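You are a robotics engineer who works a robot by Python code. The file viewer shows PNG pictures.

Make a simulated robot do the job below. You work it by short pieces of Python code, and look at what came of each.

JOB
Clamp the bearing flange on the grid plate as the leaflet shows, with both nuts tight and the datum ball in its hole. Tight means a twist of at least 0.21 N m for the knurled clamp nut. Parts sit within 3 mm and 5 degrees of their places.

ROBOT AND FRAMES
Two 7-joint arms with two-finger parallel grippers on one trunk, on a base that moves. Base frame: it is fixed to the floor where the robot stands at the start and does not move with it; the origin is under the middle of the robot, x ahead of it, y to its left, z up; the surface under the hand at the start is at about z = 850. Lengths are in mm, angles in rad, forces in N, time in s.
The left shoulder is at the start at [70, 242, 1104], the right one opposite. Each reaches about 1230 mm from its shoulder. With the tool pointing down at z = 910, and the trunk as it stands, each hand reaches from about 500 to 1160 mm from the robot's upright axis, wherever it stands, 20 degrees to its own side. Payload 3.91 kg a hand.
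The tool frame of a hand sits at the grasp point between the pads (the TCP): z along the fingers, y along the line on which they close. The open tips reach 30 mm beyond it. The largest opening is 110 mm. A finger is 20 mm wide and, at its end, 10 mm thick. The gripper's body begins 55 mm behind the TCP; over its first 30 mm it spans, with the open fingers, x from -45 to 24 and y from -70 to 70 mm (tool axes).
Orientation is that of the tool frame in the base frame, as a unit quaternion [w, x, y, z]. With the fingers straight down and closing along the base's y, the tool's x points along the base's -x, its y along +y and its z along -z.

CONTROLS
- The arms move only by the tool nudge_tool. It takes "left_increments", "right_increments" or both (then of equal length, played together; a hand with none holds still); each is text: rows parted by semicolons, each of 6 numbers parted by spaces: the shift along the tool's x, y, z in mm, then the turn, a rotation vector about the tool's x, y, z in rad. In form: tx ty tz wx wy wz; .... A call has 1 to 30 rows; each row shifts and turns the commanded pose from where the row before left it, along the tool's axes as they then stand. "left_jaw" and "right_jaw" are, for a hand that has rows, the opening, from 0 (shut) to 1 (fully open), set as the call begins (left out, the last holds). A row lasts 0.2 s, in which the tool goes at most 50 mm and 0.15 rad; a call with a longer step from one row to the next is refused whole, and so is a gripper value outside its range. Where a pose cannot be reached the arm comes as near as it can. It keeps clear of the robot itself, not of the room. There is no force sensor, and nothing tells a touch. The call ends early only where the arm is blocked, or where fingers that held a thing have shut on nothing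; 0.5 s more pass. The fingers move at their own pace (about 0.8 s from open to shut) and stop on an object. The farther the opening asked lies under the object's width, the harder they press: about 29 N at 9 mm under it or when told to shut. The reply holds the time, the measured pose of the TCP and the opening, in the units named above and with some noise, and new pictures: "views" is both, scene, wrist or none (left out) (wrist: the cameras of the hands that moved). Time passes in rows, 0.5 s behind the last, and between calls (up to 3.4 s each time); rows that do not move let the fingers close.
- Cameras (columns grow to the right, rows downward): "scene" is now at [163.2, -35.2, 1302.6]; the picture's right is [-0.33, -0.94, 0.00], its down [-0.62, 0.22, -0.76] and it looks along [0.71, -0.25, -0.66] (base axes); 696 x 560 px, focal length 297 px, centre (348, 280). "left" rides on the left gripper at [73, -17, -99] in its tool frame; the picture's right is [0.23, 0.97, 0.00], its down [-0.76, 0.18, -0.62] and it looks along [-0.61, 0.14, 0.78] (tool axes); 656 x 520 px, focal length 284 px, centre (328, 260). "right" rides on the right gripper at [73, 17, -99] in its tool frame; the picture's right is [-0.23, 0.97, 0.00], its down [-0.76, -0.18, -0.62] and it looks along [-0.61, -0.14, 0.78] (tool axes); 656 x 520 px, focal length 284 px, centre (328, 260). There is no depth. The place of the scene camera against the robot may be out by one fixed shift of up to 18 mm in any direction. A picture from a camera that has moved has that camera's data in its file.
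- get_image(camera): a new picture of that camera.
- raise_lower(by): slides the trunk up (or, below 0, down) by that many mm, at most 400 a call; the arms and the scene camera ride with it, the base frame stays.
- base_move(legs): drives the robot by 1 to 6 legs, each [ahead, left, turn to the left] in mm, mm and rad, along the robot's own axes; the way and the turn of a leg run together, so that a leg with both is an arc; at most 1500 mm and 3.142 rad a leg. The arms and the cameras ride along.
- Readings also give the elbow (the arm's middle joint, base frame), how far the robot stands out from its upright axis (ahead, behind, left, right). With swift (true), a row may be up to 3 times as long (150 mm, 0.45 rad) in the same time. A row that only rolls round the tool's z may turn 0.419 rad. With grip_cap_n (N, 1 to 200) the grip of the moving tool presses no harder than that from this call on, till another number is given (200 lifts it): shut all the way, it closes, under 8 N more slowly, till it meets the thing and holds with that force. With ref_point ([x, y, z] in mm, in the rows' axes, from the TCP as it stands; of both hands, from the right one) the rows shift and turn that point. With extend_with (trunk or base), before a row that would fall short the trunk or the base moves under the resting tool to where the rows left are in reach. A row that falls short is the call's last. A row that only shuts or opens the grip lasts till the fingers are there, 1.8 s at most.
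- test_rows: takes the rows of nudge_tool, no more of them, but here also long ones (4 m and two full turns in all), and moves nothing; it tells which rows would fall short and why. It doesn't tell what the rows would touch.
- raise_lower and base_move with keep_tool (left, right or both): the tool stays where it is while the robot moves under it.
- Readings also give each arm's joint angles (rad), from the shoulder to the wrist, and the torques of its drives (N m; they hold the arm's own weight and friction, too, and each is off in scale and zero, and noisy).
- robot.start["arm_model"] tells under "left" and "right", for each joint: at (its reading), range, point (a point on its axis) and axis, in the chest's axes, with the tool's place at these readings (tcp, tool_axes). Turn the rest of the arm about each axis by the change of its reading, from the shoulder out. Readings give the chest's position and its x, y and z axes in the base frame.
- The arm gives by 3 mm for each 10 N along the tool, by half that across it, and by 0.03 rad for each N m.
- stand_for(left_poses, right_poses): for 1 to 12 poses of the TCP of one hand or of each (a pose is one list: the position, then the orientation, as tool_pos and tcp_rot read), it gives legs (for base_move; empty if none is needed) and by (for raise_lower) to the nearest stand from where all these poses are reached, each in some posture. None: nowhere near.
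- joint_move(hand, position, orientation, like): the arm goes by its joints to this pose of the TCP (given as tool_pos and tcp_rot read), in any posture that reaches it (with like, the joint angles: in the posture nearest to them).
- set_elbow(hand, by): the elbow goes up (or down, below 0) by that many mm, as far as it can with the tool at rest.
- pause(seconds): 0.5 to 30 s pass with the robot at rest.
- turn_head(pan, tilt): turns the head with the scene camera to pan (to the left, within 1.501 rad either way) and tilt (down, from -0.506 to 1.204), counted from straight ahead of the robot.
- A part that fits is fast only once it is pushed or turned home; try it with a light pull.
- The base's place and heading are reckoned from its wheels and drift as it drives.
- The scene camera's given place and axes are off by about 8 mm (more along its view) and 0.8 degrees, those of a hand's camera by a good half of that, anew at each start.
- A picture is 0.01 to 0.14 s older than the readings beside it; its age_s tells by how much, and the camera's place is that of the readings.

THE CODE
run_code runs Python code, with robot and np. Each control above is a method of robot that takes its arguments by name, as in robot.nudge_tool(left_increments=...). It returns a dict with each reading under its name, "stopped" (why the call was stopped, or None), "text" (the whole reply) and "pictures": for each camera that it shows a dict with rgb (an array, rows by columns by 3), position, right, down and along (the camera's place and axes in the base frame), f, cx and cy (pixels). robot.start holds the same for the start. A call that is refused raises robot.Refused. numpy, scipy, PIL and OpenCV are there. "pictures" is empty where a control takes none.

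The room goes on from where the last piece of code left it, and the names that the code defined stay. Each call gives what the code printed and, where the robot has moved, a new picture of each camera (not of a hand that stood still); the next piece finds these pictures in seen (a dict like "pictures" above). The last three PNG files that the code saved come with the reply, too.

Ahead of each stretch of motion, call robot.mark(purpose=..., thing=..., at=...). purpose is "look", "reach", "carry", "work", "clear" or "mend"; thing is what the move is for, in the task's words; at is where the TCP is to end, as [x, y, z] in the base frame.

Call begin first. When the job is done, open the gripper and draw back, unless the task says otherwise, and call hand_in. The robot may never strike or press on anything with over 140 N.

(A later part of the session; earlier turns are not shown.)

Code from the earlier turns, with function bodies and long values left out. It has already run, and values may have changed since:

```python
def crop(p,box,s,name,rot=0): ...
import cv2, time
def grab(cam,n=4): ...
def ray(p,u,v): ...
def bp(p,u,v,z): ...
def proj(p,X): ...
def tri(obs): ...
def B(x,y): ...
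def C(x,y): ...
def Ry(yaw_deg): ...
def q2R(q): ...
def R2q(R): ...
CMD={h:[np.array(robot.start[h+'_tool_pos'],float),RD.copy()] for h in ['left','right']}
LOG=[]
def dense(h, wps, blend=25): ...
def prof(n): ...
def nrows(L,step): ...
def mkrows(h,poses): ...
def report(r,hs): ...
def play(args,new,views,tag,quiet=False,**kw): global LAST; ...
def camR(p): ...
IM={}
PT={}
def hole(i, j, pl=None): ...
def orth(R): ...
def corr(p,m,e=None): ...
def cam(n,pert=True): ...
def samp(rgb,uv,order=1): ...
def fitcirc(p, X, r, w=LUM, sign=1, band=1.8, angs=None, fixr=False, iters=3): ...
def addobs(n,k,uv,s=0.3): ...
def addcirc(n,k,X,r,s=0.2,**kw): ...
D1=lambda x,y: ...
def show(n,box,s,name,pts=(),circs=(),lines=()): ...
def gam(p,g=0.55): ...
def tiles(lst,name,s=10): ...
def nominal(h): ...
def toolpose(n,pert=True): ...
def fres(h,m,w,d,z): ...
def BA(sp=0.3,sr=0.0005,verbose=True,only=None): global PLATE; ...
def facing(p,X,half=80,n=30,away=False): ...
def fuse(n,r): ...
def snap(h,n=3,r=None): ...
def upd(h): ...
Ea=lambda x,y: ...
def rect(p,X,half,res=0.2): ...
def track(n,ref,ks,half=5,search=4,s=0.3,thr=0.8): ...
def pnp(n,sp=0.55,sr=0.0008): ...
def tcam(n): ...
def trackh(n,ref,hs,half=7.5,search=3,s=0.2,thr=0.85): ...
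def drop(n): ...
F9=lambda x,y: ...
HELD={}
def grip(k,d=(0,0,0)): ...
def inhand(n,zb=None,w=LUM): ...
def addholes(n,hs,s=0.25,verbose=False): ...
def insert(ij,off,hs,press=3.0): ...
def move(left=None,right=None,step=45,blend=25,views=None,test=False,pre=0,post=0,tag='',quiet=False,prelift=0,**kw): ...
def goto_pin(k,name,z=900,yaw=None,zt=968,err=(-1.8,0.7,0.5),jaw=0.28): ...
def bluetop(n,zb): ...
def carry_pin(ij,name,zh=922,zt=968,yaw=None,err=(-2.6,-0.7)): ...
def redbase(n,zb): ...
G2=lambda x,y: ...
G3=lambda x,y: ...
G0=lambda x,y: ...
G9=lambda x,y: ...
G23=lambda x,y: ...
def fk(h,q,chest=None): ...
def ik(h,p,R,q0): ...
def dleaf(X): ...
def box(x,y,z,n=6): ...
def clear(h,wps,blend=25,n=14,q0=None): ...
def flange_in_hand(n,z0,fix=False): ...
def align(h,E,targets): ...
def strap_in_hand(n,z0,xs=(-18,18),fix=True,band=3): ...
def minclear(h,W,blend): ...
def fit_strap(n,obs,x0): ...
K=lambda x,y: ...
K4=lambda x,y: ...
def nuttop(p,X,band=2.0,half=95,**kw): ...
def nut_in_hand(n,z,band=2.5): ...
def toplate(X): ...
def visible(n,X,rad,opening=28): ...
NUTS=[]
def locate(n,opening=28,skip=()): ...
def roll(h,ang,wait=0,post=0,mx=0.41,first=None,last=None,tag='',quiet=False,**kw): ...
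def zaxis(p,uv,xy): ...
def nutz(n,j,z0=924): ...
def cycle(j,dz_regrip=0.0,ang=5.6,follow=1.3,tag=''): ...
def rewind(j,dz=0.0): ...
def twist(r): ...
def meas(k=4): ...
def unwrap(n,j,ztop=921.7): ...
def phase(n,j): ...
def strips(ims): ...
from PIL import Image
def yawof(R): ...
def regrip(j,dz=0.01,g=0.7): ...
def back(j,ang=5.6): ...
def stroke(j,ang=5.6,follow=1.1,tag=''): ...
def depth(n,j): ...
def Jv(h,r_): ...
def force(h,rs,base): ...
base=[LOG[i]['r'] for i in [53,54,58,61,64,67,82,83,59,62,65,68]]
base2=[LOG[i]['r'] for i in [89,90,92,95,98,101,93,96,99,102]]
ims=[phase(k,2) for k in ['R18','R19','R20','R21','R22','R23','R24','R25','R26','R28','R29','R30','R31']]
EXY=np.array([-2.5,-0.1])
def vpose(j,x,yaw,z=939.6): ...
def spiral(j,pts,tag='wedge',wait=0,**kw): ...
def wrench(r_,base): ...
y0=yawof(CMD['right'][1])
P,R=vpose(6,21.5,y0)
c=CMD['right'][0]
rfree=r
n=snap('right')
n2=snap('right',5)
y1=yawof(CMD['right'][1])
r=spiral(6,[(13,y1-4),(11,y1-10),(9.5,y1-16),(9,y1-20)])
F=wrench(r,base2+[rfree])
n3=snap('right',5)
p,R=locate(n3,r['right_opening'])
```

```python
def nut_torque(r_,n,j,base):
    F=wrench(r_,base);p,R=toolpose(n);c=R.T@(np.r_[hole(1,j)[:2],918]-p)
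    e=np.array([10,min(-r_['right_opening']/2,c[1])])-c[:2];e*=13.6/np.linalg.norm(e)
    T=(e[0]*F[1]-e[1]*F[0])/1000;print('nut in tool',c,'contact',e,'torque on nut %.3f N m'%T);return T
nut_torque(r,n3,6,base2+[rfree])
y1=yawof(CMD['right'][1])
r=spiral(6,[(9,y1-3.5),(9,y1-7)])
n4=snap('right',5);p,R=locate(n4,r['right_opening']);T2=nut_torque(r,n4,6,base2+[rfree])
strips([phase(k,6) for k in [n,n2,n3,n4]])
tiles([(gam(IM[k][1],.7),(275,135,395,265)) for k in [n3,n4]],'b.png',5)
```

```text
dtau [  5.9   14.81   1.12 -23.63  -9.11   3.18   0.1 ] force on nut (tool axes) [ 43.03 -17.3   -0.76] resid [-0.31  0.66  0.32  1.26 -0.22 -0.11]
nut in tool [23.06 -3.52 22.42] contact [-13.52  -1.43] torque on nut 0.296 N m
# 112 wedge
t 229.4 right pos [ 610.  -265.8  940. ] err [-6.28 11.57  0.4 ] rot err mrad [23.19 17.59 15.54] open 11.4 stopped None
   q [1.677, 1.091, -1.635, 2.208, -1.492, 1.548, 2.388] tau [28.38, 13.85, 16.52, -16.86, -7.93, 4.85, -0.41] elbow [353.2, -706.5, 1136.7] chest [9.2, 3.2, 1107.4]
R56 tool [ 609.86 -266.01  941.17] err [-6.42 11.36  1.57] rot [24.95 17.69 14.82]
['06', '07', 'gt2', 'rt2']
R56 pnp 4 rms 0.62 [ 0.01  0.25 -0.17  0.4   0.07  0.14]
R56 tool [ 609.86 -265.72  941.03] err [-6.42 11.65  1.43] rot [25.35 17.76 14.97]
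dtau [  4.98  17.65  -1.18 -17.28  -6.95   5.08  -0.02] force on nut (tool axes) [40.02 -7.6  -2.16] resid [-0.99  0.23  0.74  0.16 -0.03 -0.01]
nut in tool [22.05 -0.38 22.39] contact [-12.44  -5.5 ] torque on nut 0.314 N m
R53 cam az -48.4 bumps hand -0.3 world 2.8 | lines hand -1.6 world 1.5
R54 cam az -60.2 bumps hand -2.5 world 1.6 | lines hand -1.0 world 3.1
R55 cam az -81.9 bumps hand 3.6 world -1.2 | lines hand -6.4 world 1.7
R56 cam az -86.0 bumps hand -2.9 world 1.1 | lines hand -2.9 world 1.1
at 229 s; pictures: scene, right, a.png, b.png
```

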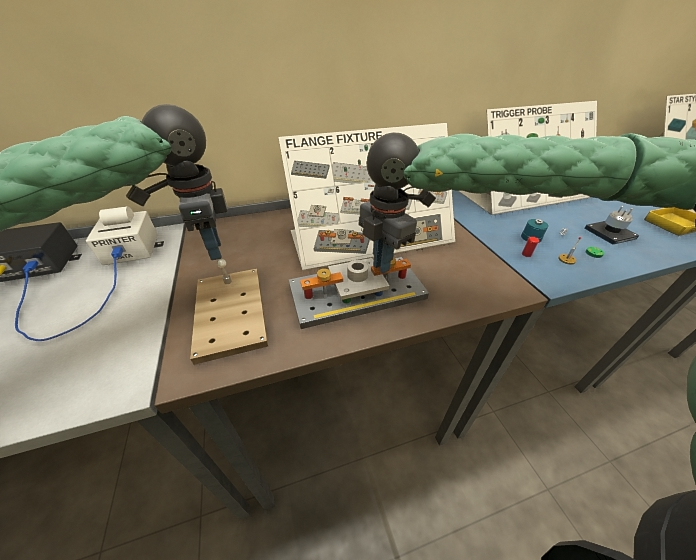

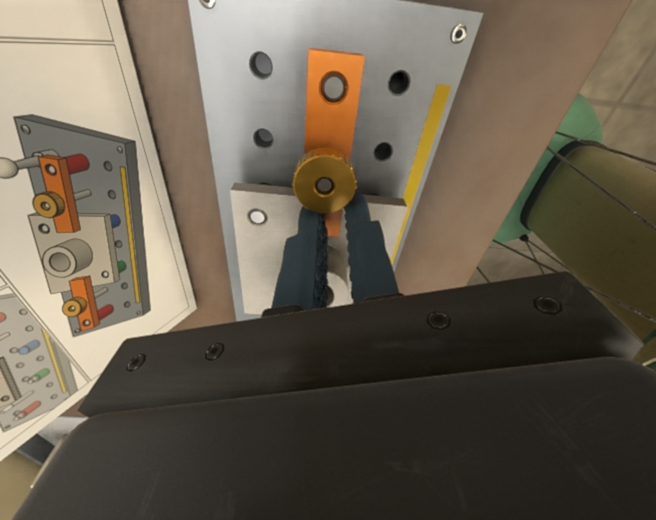

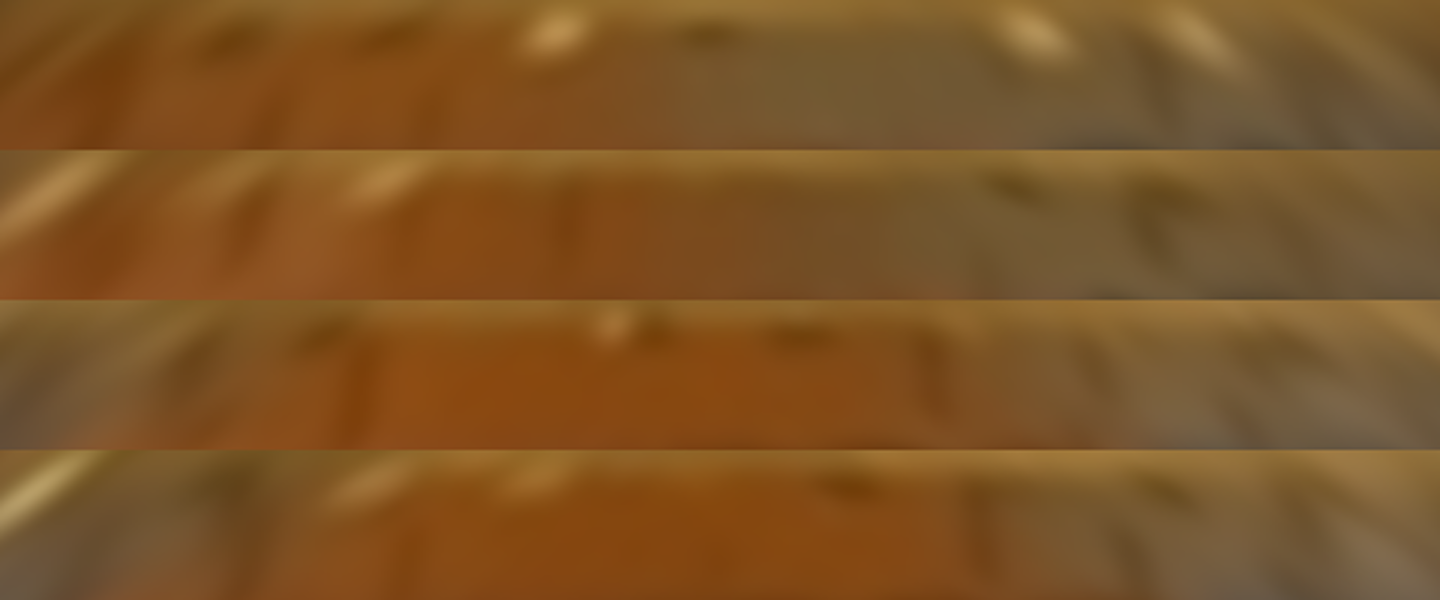

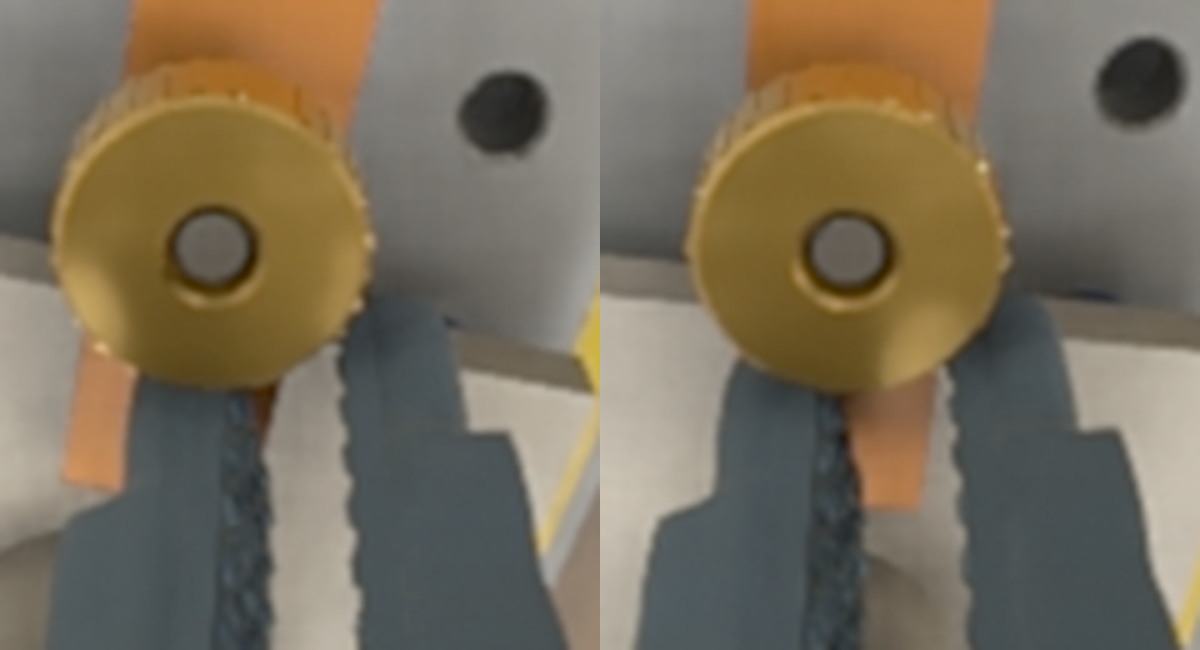

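```python
print(r['robot x, y, heading'])
y1=yawof(CMD['right'][1])
pz=np.r_[p[:2]-EXY,939.6]
Pa=vpose(6,27,y1)[0]
EXY=np.array([-2.9,-0.5]);Y1=148
Pb=vpose(2,29,Y1)[0]
W=[(pz,None),([Pa[0],Pa[1],941],None),([Pa[0],Pa[1]+2,966],None),([Pb[0],Pb[1],966],Y1),(Pb,None)]
print(W)
rt=move(right=W,step=30,blend=9,test=True);assert 'every row' in rt['text']
NUTS.clear();NUTS.append((hole(1,6)[0],hole(1,6)[1],922.0))
robot.mark(purpose='reach',thing='first knurled clamp nut, for its final tightening',at=[round(Pb[0]-3),round(Pb[1]),941])
r=move(right=W,step=30,blend=9,tag='to nut1');rfree1=r
n=snap('right',5);p,R=locate(n,12);print('nut in tool',R.T@(np.r_[hole(1,2)[:2],918]-p))
strips([phase(k,2) for k in ['R31',n]])
```

```text
[0.4, 5.8, 0.003]
[(array([ 612.36, -265.62,  939.6 ]), None), ([np.float64(611.240407903932), np.float64(-260.09188795821854), 941], None), ([np.float64(611.240407903932), np.float64(-258.09188795821854), 966], None), ([np.float64(599.8749762409116), np.float64(-126.25925686633656), 966], 148), (array([ 599.87, -126.26,  939.6 ]), None)]
13 every row is in reach
# 113 to nut1
t 232.4 right pos [ 595.  -127.1  939.3] err [-4.88 -0.84 -0.3 ] rot err mrad [0.   0.   3.56] open 11.8 stopped None
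   q [1.681, 0.817, -1.632, 2.222, -1.51, 1.539, 1.958] tau [28.32, -3.76, 17.7, -1.98, -0.99, -0.34, -0.55] elbow [464.2, -611.0, 1150.9] chest [11.0, -1.1, 1107.0]
R57 tool [ 595.72 -127.45  939.33] err [-4.15 -1.19 -0.27] rot [0.24 0.32 1.82]
['02', 'gt1', 'rt1', 'th2', 'th3', 'th4', 'th5', 'th6']
R57 pnp 8 rms 0.26 [ 1.28  0.75  0.39  0.21 -0.41  0.1 ]
R57 tool [ 597.04 -126.69  939.71] err [-2.84 -0.43  0.11] rot [ 0.45 -0.09  1.92]
nut in tool [28.99  0.16 21.7 ]
R31 cam az -3.2 bumps hand -1.6 world -4.8 | lines hand 0.1 world -3.1
R57 cam az -48.7 bumps hand 5.7 world -4.4 | lines hand 3.6 world 6.4
at 232 s; pictures: scene, right, a.png
```

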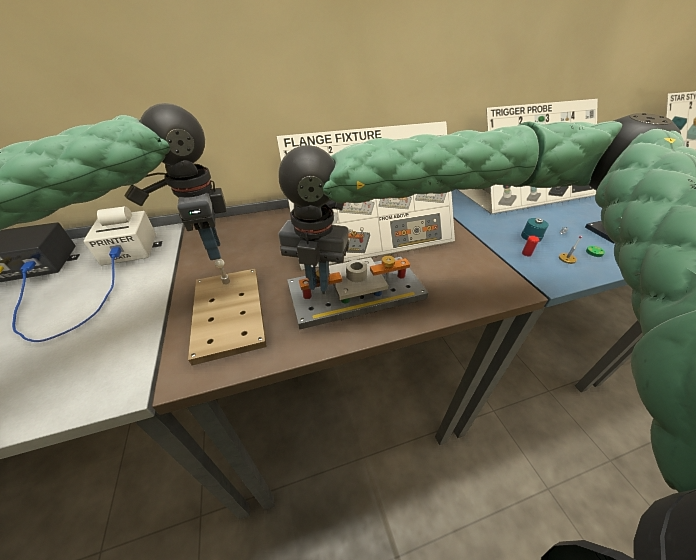

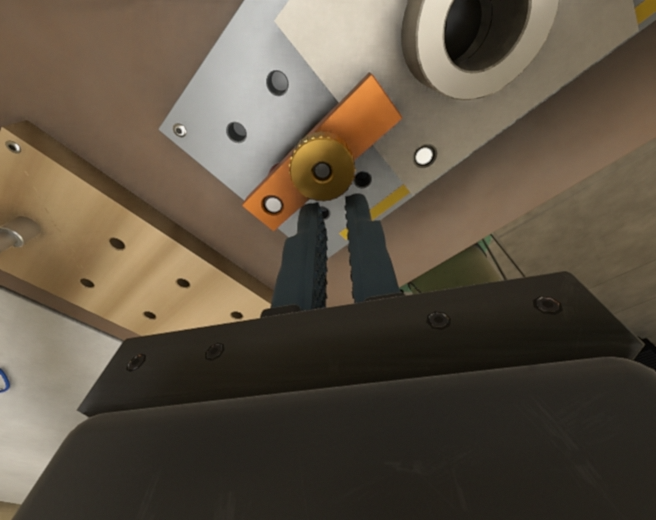

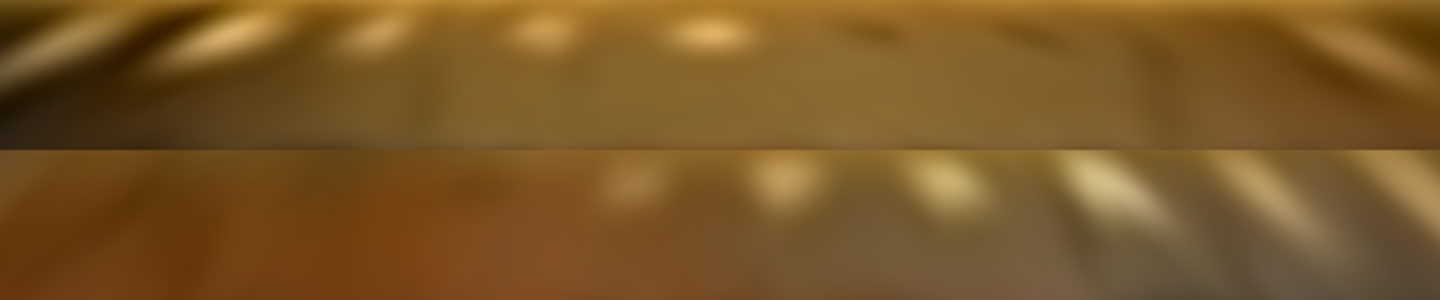

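```python
robot.mark(purpose='work',thing='first knurled clamp nut: final tightening with a firmer bite',at=[610,-123,941])
y1=148
_vp=vpose
r=spiral(2,[(24,y1),(18,y1),(13,y1-3),(10.5,y1-9),(9.2,y1-15),(9,y1-19)])
m1=snap('right',5);p,R=locate(m1,r['right_opening']);T1=nut_torque(r,m1,2,base+[rfree1])
strips([phase(k,2) for k in [n,m1]])
tiles([(gam(IM[k][1],.7),(275,135,395,265)) for k in [n,m1]],'b.png',5)
```

```text
# 114 wedge
t 233.9 right pos [ 607.4 -125.8  939.6] err [-11.4    8.83  -0.  ] rot err mrad [15.58 28.02 16.5 ] open 9.8 stopped None
   q [1.667, 0.819, -1.623, 2.183, -1.484, 1.534, 2.236] tau [37.34, 12.97, 19.58, -21.24, -9.7, 2.73, -0.23] elbow [465.0, -612.7, 1146.0] chest [6.3, 2.2, 1107.8]
R58 tool [ 606.55 -125.7   940.43] err [-12.25   8.93   0.83] rot [16.29 27.03 16.6 ]
['02', '21', 'gt1', 'th4', 'th5', 'th6']
R58 pnp 6 rms 0.33 [-0.05 -0.34 -0.18  0.07 -0.18  0.46]
R58 tool [ 606.49 -126.05  940.25] err [-12.31   8.58   0.65] rot [16.35 26.86 17.06]
dtau [  7.16  16.24   1.29 -20.85  -8.61   3.09   0.13] force on nut (tool axes) [ 41.2  -13.37  -2.23] resid [-0.01 -0.27  0.01 -0.05 -0.01  0.06]
nut in tool [22.65 -1.45 21.57] contact [-13.12  -3.58] torque on nut 0.323 N m
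R57 cam az -48.7 bumps hand 5.7 world -4.4 | lines hand 3.6 world 6.4
R58 cam az -64.2 bumps hand -5.7 world -5.5 | lines hand -5.2 world -5.1
at 234 s; pictures: scene, right, a.png, b.png
```

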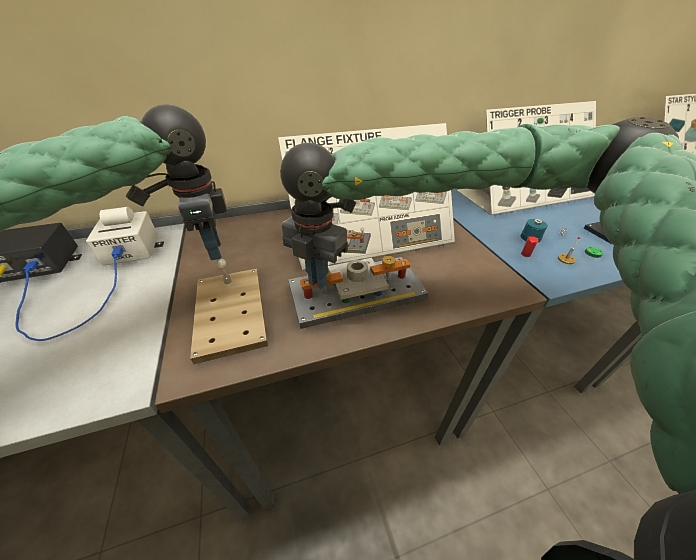

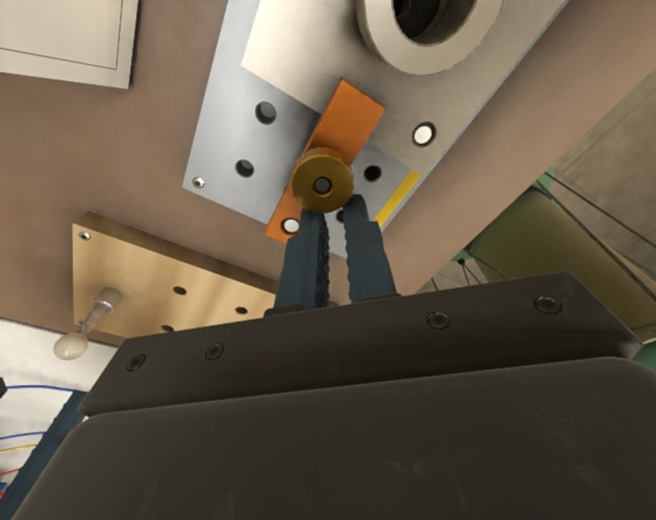

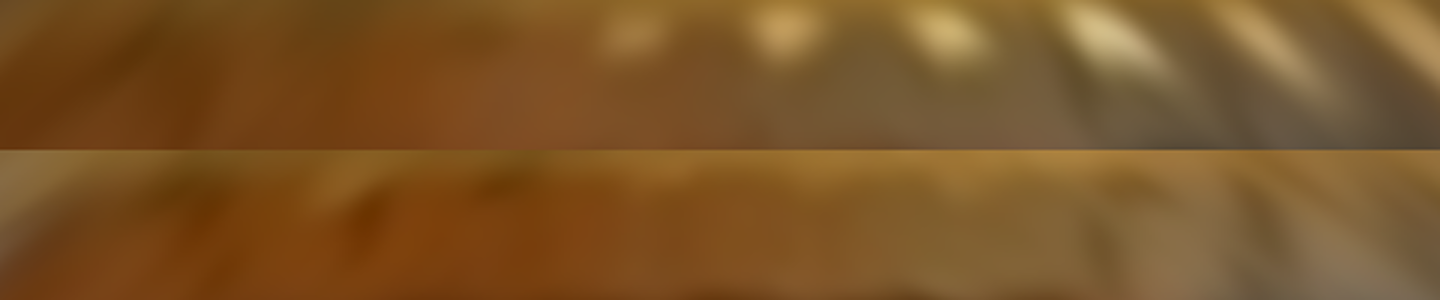

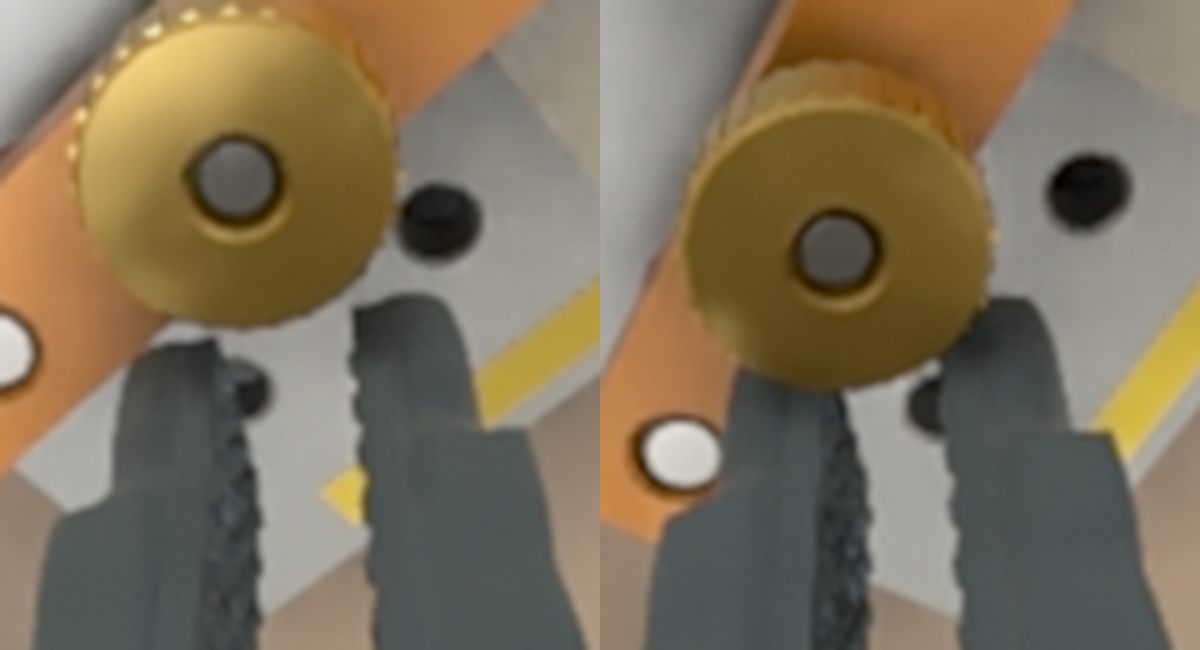

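```python
y1=yawof(CMD['right'][1])
pz=np.r_[p[:2]-EXY,939.6];Pa=vpose(2,28,y1)[0]
W=[(pz,None),([Pa[0],Pa[1],942],None),([Pa[0]-2,Pa[1],985],None),([600,-500,1090],None)]
print(minclear('right',W,18))
rt=move(right=W,step=40,blend=18,test=True);assert 'every row' in rt['text']
robot.mark(purpose='clear',thing='knurled clamp nuts',at=[600,-500,1090])
r=move(right=W,step=40,blend=18,tag='right away')
NUTS.append((hole(1,2)[0],hole(1,2)[1],922.0))
n=snap('left',5);p,R=locate(n,36)
B=PT['ball']
show(n,(260,120,400,260),7,'a.png',pts=[B],circs=[(B,10),(np.r_[B[:2],866.5],9)])
nr=snap('right',6)
s=grab('scene',8);crop(s,(270,115,470,335),6,'b.png')
```

```text
99.09775993880446
14 every row is in reach
# 115 right away
t 237.8 right pos [ 596.6 -500.3 1089.8] err [-3.4 -0.3 -0.2] rot err mrad [-0.94  2.67  3.09] open 12.0 stopped None
   q [1.85, 1.403, -1.513, 2.054, -1.375, 1.84, 1.566] tau [13.31, -13.41, 19.95, -3.49, -1.08, -0.6, -0.45] elbow [192.0, -769.2, 1144.5] chest [9.3, -3.4, 1107.8]
L50 tool [728.12  51.74 980.67] err [-3.17 -0.78  0.67] rot [ 0.3  -1.14 -5.64]
['01', 'th1', 'th2', 'th3', 'th4', 'th5']
L50 pnp 6 rms 0.17 [ 0.09 -0.06  0.46 -0.24  0.04 -0.26]
L50 tool [728.19  51.66 981.15] err [-3.1  -0.86  1.15] rot [ 0.05 -1.1  -5.9 ]
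R59 tool [ 596.7  -500.58 1090.03] err [-3.3  -0.58  0.03] rot [0.75 2.76 3.2 ]
at 238 s; pictures: scene, right, a.png, b.png
```

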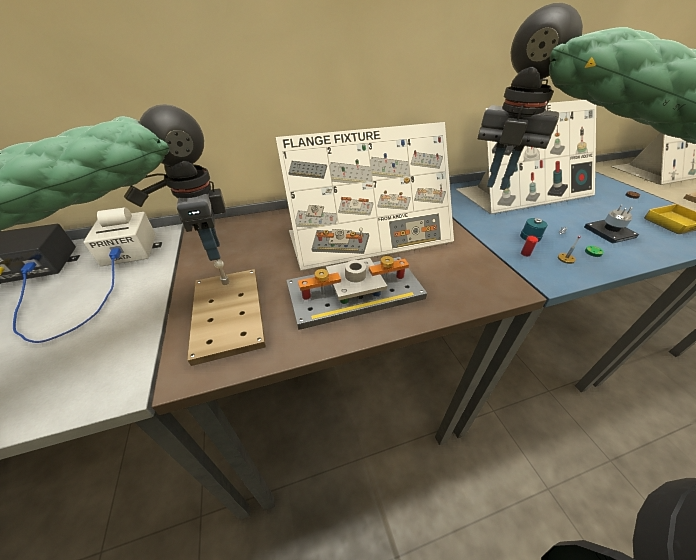

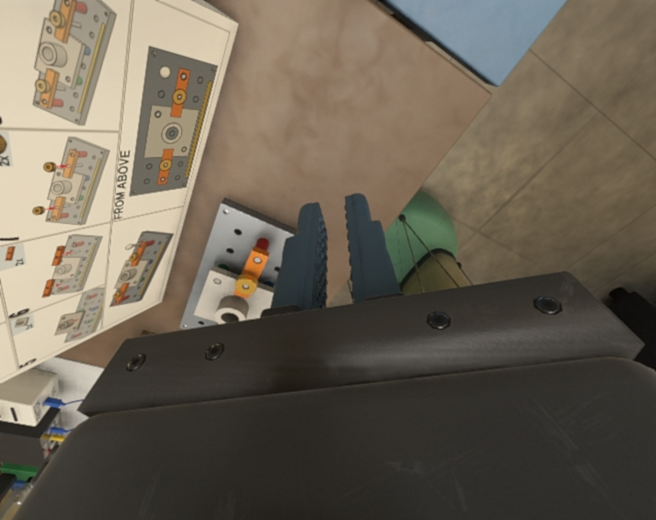

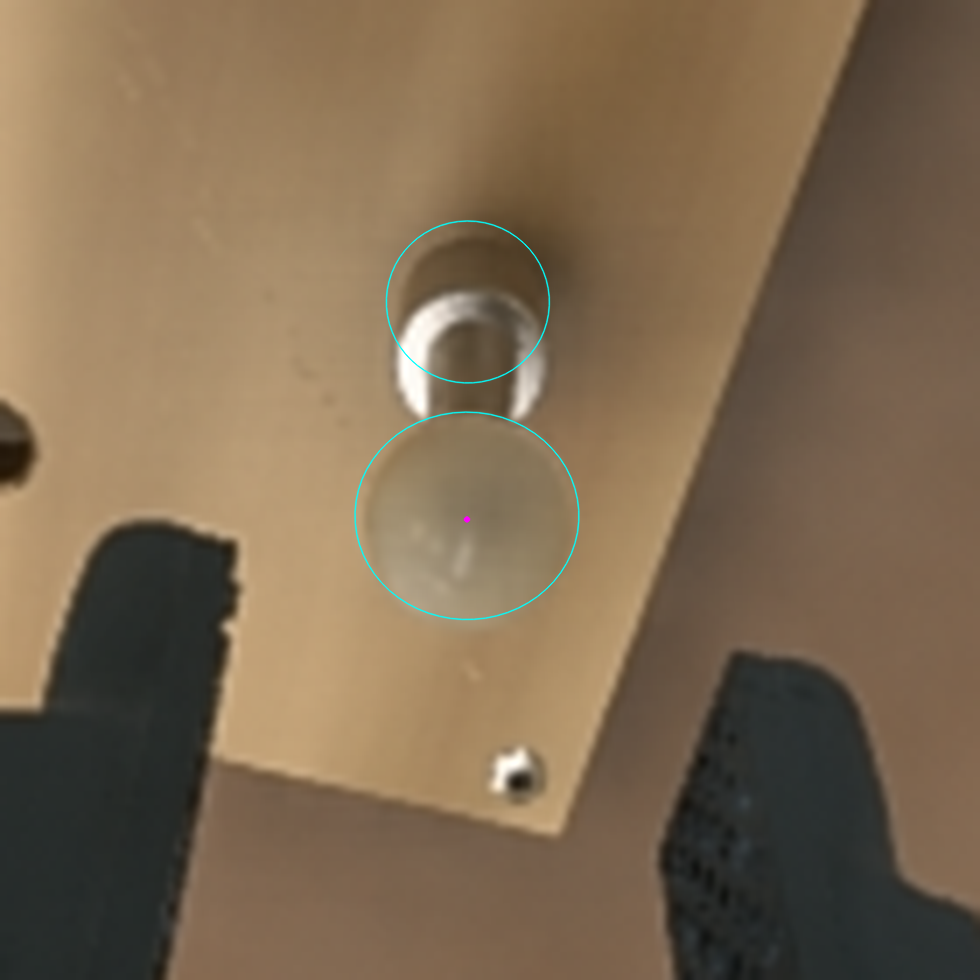

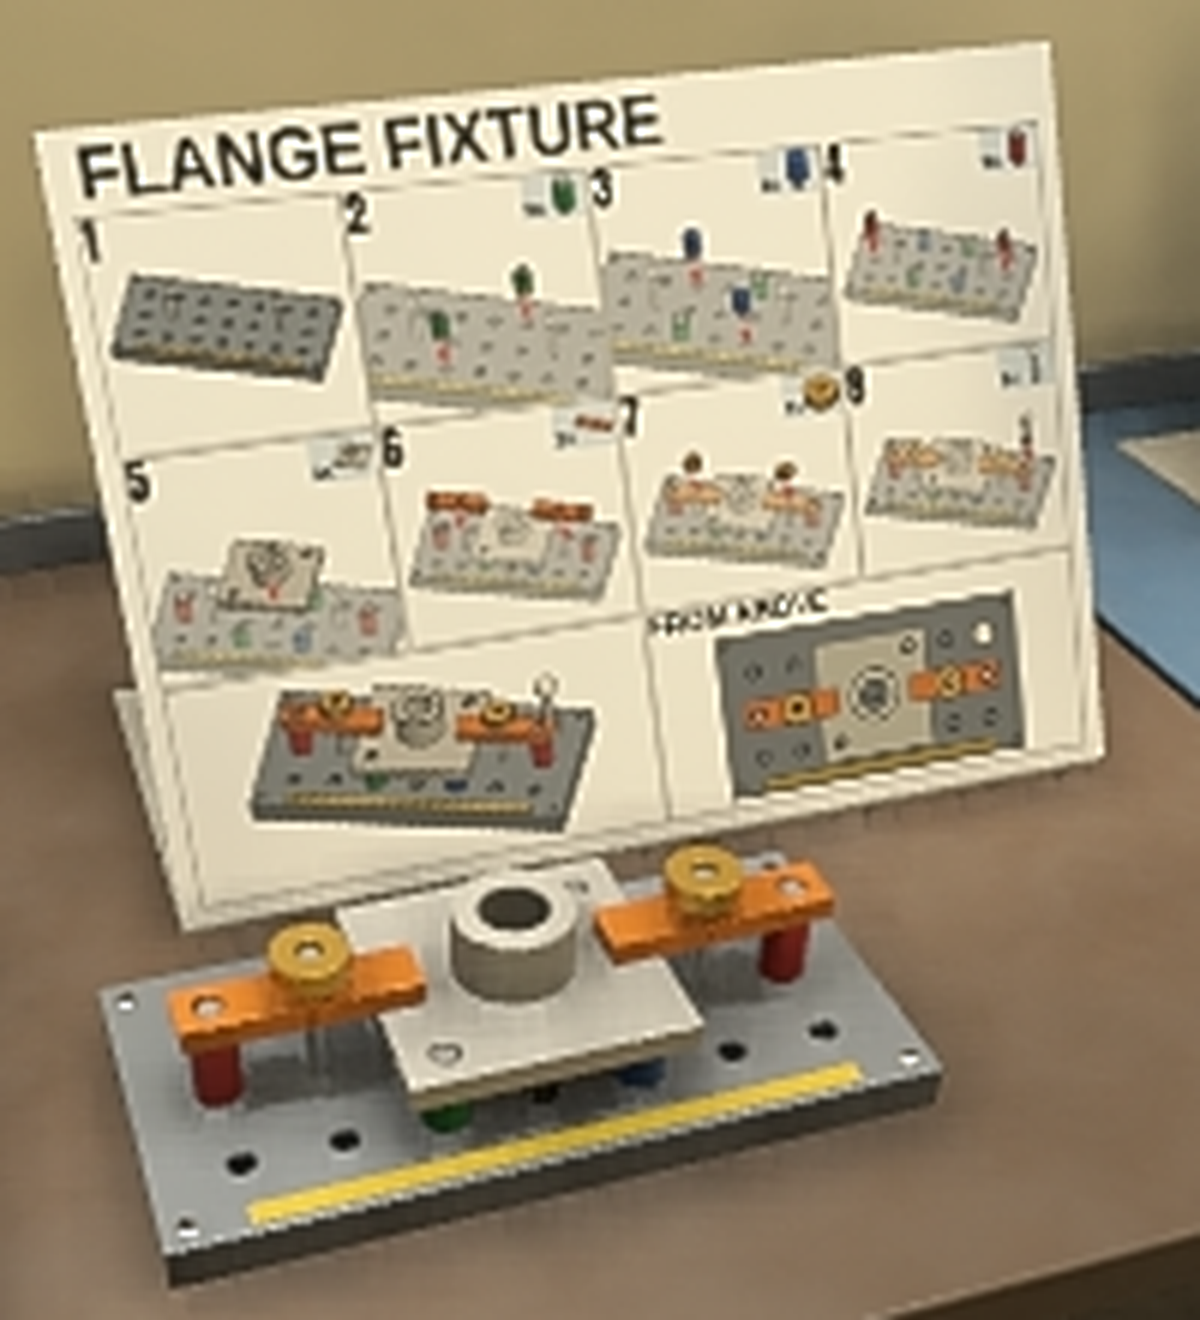

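```python
q=cam(n);oc=fitcirc(q,np.r_[B[:2],878.5],7.8,w=np.array([0,0,1.]),sign=-1,band=2.0,angs=facing(q,np.r_[B[:2],878.5],110,40));print('collar',oc)
robot.mark(purpose='reach',thing='datum ball',at=[729,52,941])
c=CMD['left'][0];d=np.array([728.8,52.3])-p[:2]
r=move(left=[([c[0]+d[0],c[1]+d[1],940.2],None)],step=18,left_jaw=0.27,tag='down to ball')
n=snap('left');p,R=locate(n,30);print('ball in tool',R.T@(B-p))
assert np.linalg.norm((B-p)[:2])<2.2
r=move(left=[(CMD['left'][0]+np.r_[0.6*(np.array([728.8,52.3])-p[:2]),0.01],None)],post=1,left_jaw=0,tag='grip ball')
ng=snap('left',5);p,R=locate(ng,18);HELD['z']=p[2]-866.45;HELD['img']=ng;print('ball in tool',R.T@(B-p),HELD)
show(ng,(270,110,400,260),7,'a.png',pts=[B],circs=[(np.r_[728.8,52.3,866.5],7.8),(np.r_[728.8,52.3,878.5],7.8)])
```

```text
collar (array([729.32,  50.61, 878.5 ]), np.float64(7.7837294239692385), np.float64(0.12610514567109066), np.float64(0.85))
# 116 down to ball
t 238.9 left pos [729.8  52.  941.8] err [-2.1  -1.16  1.6 ] rot err mrad [1.41 1.41 1.41] open 29.1 stopped None
   q [1.511, 0.602, -1.44, 1.873, 1.546, -1.676, -0.304] tau [48.62, 0.56, 17.63, -0.23, -0.22, -0.07, 0.13] elbow [537.4, 519.4, 1087.3] chest [9.4, -3.3, 1107.8]
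L51 tool [729.7   52.74 941.96] err [-2.21 -0.42  1.76] rot [1.02 1.76 1.41]
['th1', 'th2', 'th3', 'th4', 'th5', 'th6']
L51 pnp 6 rms 0.24 [-0.18  0.55 -0.12  0.06 -0.03 -0.88]
L51 tool [729.46  53.29 941.83] err [-2.44  0.13  1.63] rot [1.09 1.73 0.54]
ball in tool [-0.73 -0.92 21.66]
# 117 grip ball
t 239.7 left pos [729.4  51.5 941.6] err [-2.11 -1.07  1.39] rot err mrad [ 2.83 -0.    1.41] open 17.3 stopped None
   q [1.511, 0.602, -1.44, 1.874, 1.545, -1.676, -0.302] tau [47.44, -0.15, 17.19, 0.06, 0.0, -0.36, 0.03] elbow [537.4, 519.4, 1087.3] chest [9.5, -3.4, 1107.8]
L52 tool [728.53  52.31 941.62] err [-2.98 -0.26  1.41] rot [2.41 0.14 1.33]
['th1', 'th2', 'th3', 'th4', 'th5', 'th6']
L52 pnp 6 rms 0.31 [ 0.56  0.33 -0.16 -0.01 -0.36 -1.1 ]
L52 tool [729.05  52.62 941.47] err [-2.46  0.05  1.26] rot [ 2.41 -0.22  0.23]
ball in tool [-0.09 -0.55 21.29] {'z': np.float64(75.0211391587809), 'img': 'L52'}
at 240 s; pictures: scene, left, a.png
```

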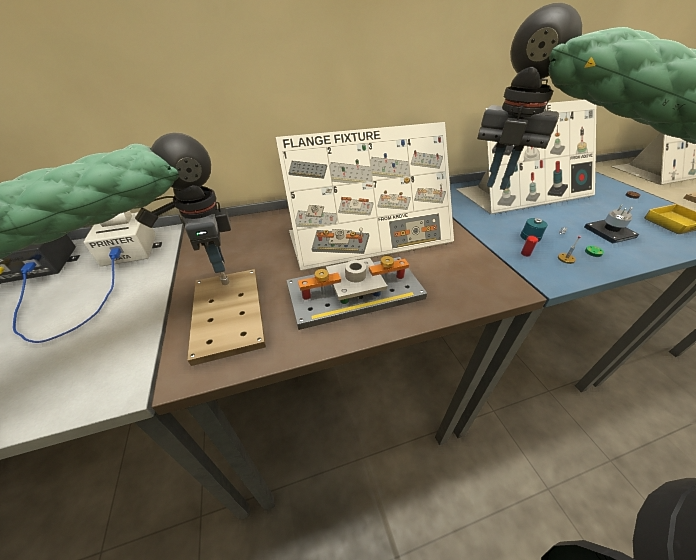

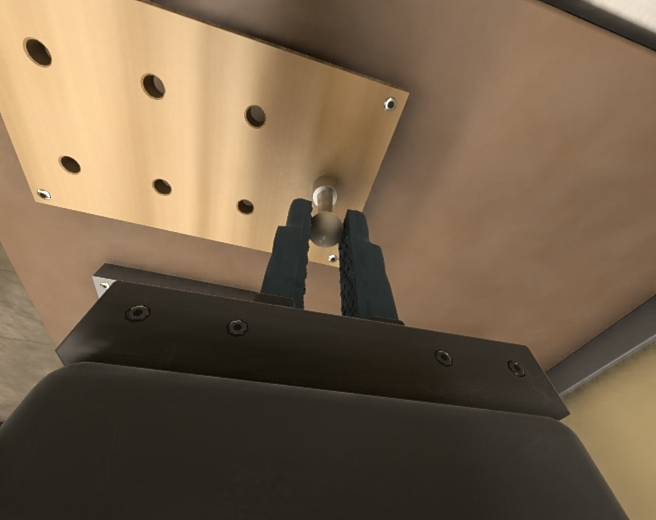

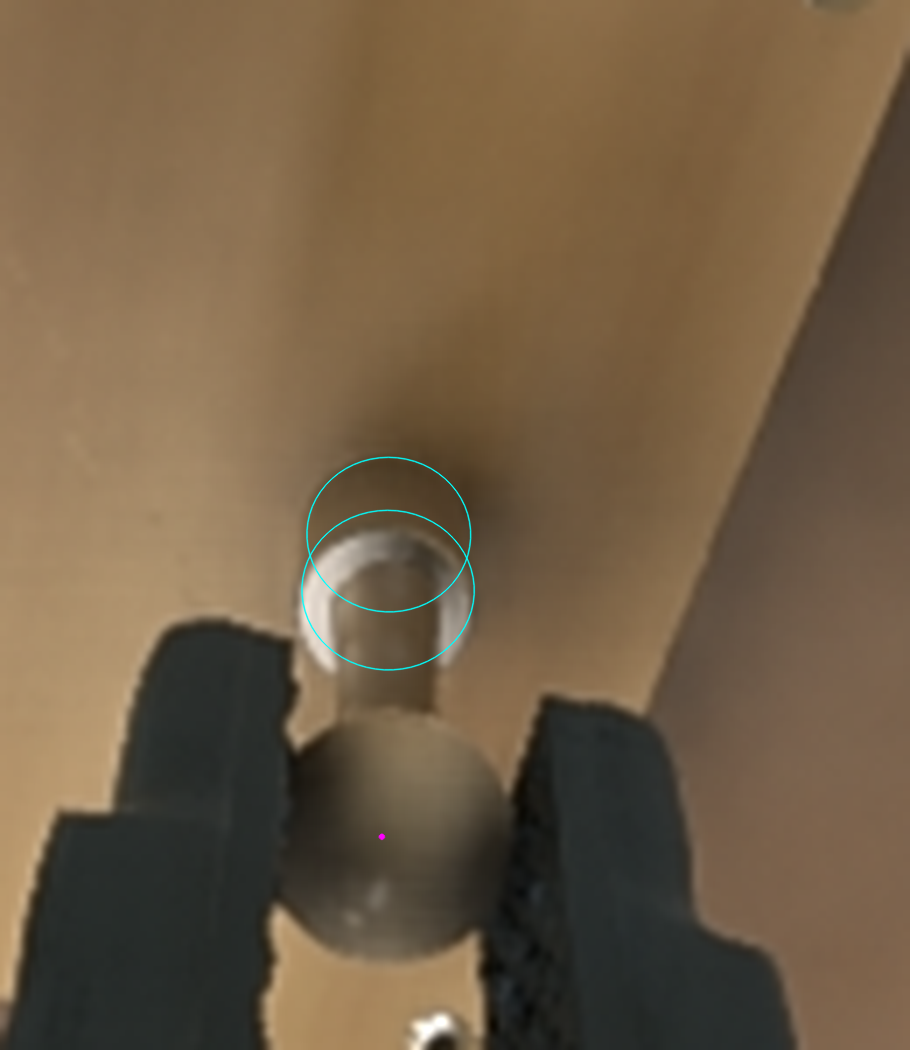

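```python
c=CMD['left'][0];H=hole(2,7);e=np.array([-2.6,-0.7])
W=[([c[0],c[1],1005],None),([H[0]-e[0],H[1]-e[1],1005],None),([H[0]-e[0],H[1]-e[1],962],None)]
print(minclear('left',W,30),[ (LOG[i]['tag'],np.array(LOG[i]['r']['left_tool_pos'])-LOG[i]['cmd']['left'][0],yawof(LOG[i]['cmd']['left'][1])) for i in (12,28)])
rt=move(left=W,step=34,blend=30,test=True);assert 'every row' in rt['text']
robot.mark(purpose='carry',thing='datum ball',at=[651,-323,941])
r=move(left=W,step=34,blend=30,tag='ball over hole')
n=snap('left',5);p,R=locate(n,18,skip=[('h',2,7)])
print('shank end',p+R@[0,-0.3,85],H)
tiles([(gam(IM[k][1],.8),(290,140,360,260)) for k in [ng,n]],'b.png',8)
show(n,(270,110,400,260),7,'a.png',circs=[(H,5.15),(p+R@[0,-0.3,75],7.8),(p+R@[0,-0.3,85],4)])
```

```text
76.30083963518732 [('over (2, 5)', array([-2.06, -1.04,  1.  ]), np.float64(-90.00021045914971)), ('over (1, 7)', array([-3.25, -0.46,  0.6 ]), np.float64(-90.00021045914971))]
17 every row is in reach
# 118 ball over hole
t 243.7 left pos [ 650.3 -324.   960.8] err [-3.28 -1.28 -1.2 ] rot err mrad [ 2.83  2.83 -0.  ] open 17.3 stopped None
   q [1.566, -0.049, -1.471, 1.532, 1.557, -1.667, 0.009] tau [50.66, 0.28, 17.65, -1.28, -0.29, -0.13, 0.02] elbow [605.1, 180.2, 1107.9] chest [9.7, -6.3, 1109.0]
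L53 tool [ 650.42 -323.74  960.6 ] err [-3.16 -1.02 -1.4 ] rot [ 3.03  3.48 -0.27]
['26', 'gt2', 'rt2']
L53 pnp 3 rms 0.32 [-0.09 -0.54  0.07 -0.18  0.13  0.38]
L53 tool [ 650.35 -324.29  960.67] err [-3.23 -1.57 -1.33] rot [2.85 3.61 0.1 ]
shank end [ 649.74 -324.05  875.68] [ 650.98 -323.42  866.16]
at 244 s; pictures: scene, left, b.png, a.png
```

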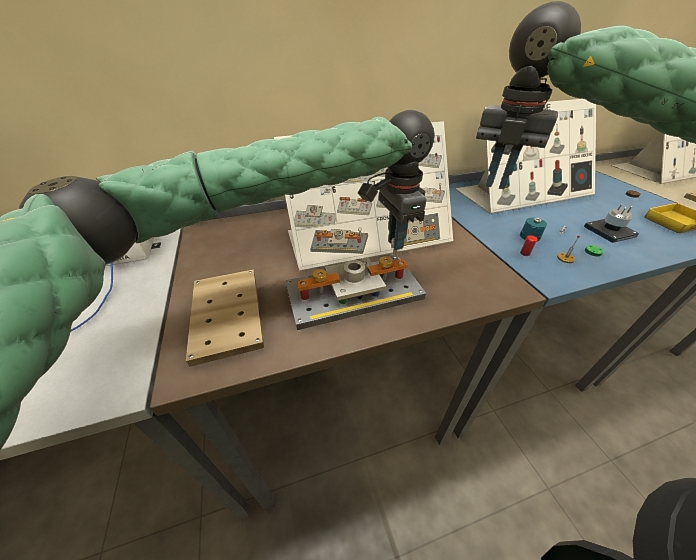

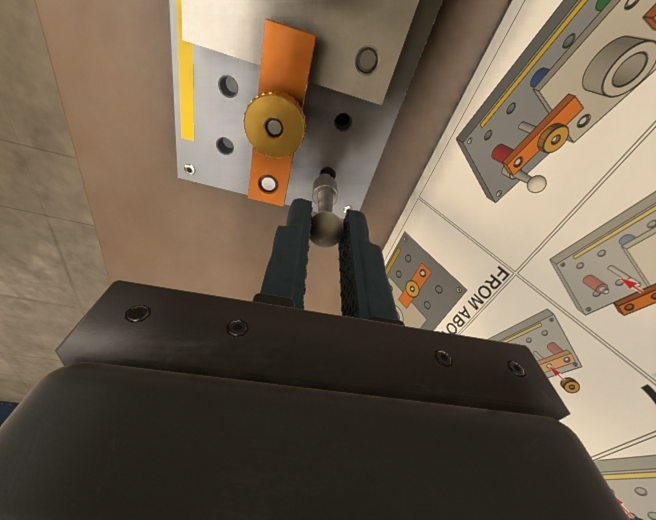

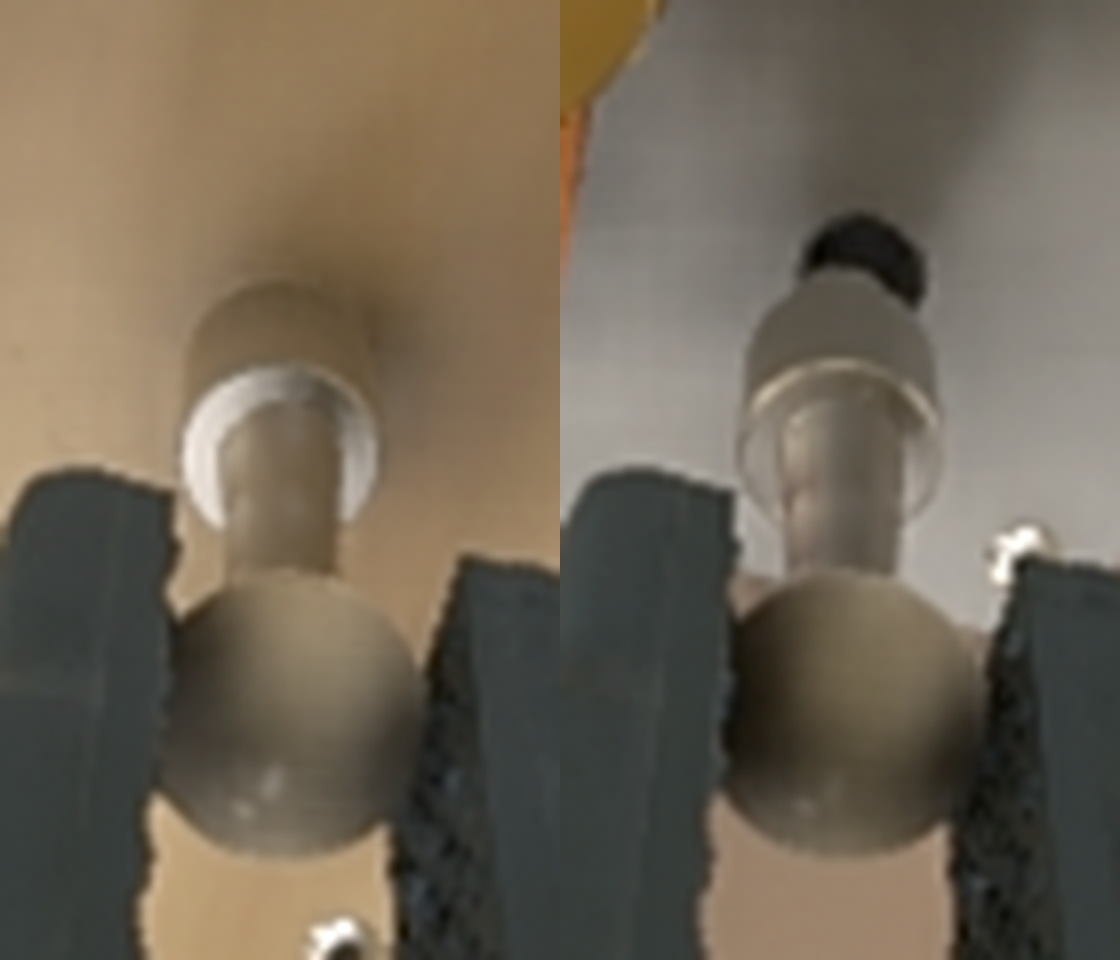

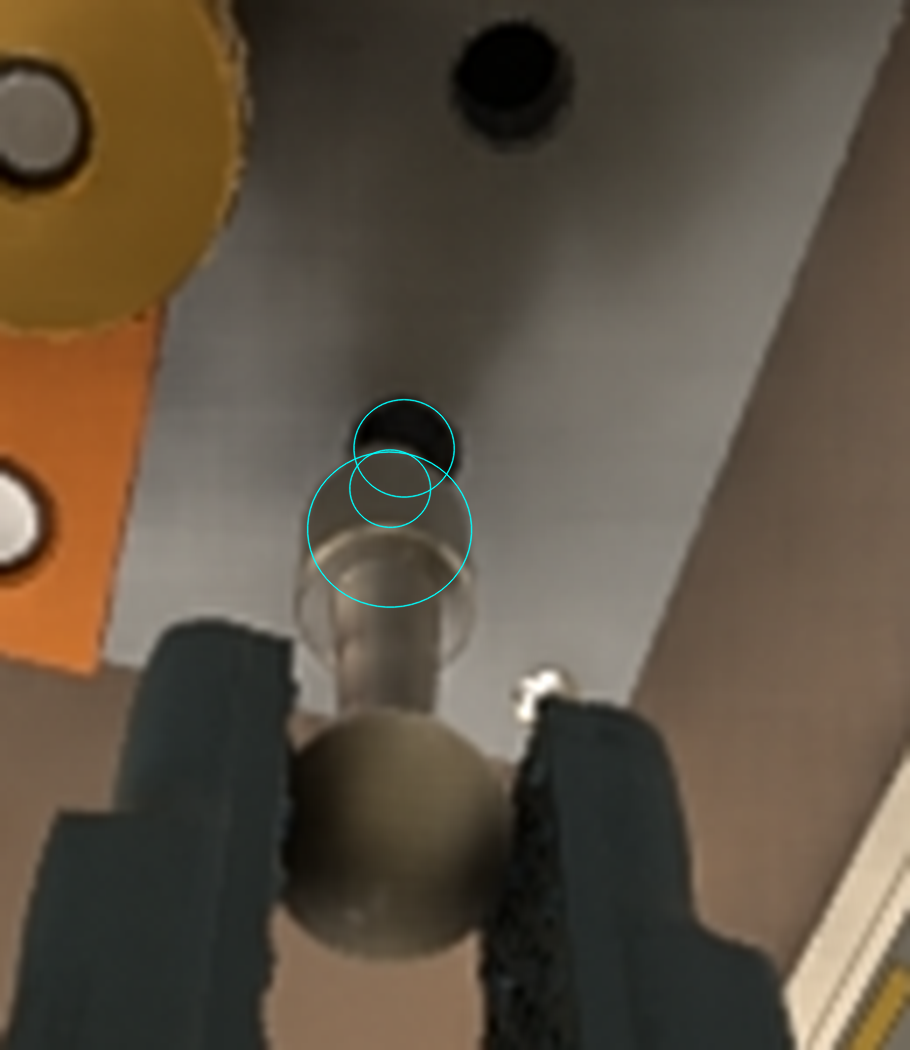

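```python
c=CMD['left'][0];d=np.array([1.5,0.5])
r=move(left=[([c[0]+d[0],c[1]+d[1],957.5],None),([c[0]+d[0],c[1]+d[1],937.8],None)],step=6,blend=2,tag='insert ball')
n=snap('left',5);p,R=locate(n,18,skip=[('h',2,7)])
print('shoulder',p+R@[0,-0.5,75],H)
force('left',[r],[LOG[-2]['r']])
tiles([(gam(IM[k][1],.8),(290,140,360,260)) for k in [ng,n]],'b.png',8)
show(n,(270,110,400,260),7,'a.png',circs=[(np.r_[H[:2],866.5],7.8)])
```

```text
# 119 insert ball
t 245.1 left pos [ 651.4 -320.9  941.8] err [-3.68  1.32  4.  ] rot err mrad [-0. -0. -0.] open 17.3 stopped None
   q [1.553, -0.044, -1.496, 1.534, 1.545, -1.642, 0.005] tau [46.42, -0.27, 13.71, -2.41, -0.49, -0.31, 0.18] elbow [608.9, 181.1, 1104.3] chest [9.3, -5.9, 1108.5]
L54 tool [ 651.83 -321.23  941.43] err [-3.25  0.99  3.63] rot [0.06 0.63 0.65]
['26', 'gt2', 'rt2']
L54 pnp 3 rms 0.38 [-0.01 -0.74  0.21 -0.23  0.19  0.39]
L54 tool [ 651.84 -321.99  941.66] err [-3.24  0.23  3.86] rot [-0.17  0.82  1.04]
shoulder [ 651.28 -322.01  866.66] [ 650.98 -323.42  866.16]
  lever z [ 0.57 -0.01  0.53  0.01 -0.   -0.   -0.  ] dtau [-4.24 -0.55 -3.94 -1.13 -0.2  -0.18  0.16] F by j1 -7.4 j3 -7.4
at 245 s; pictures: scene, left, b.png, a.png
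```

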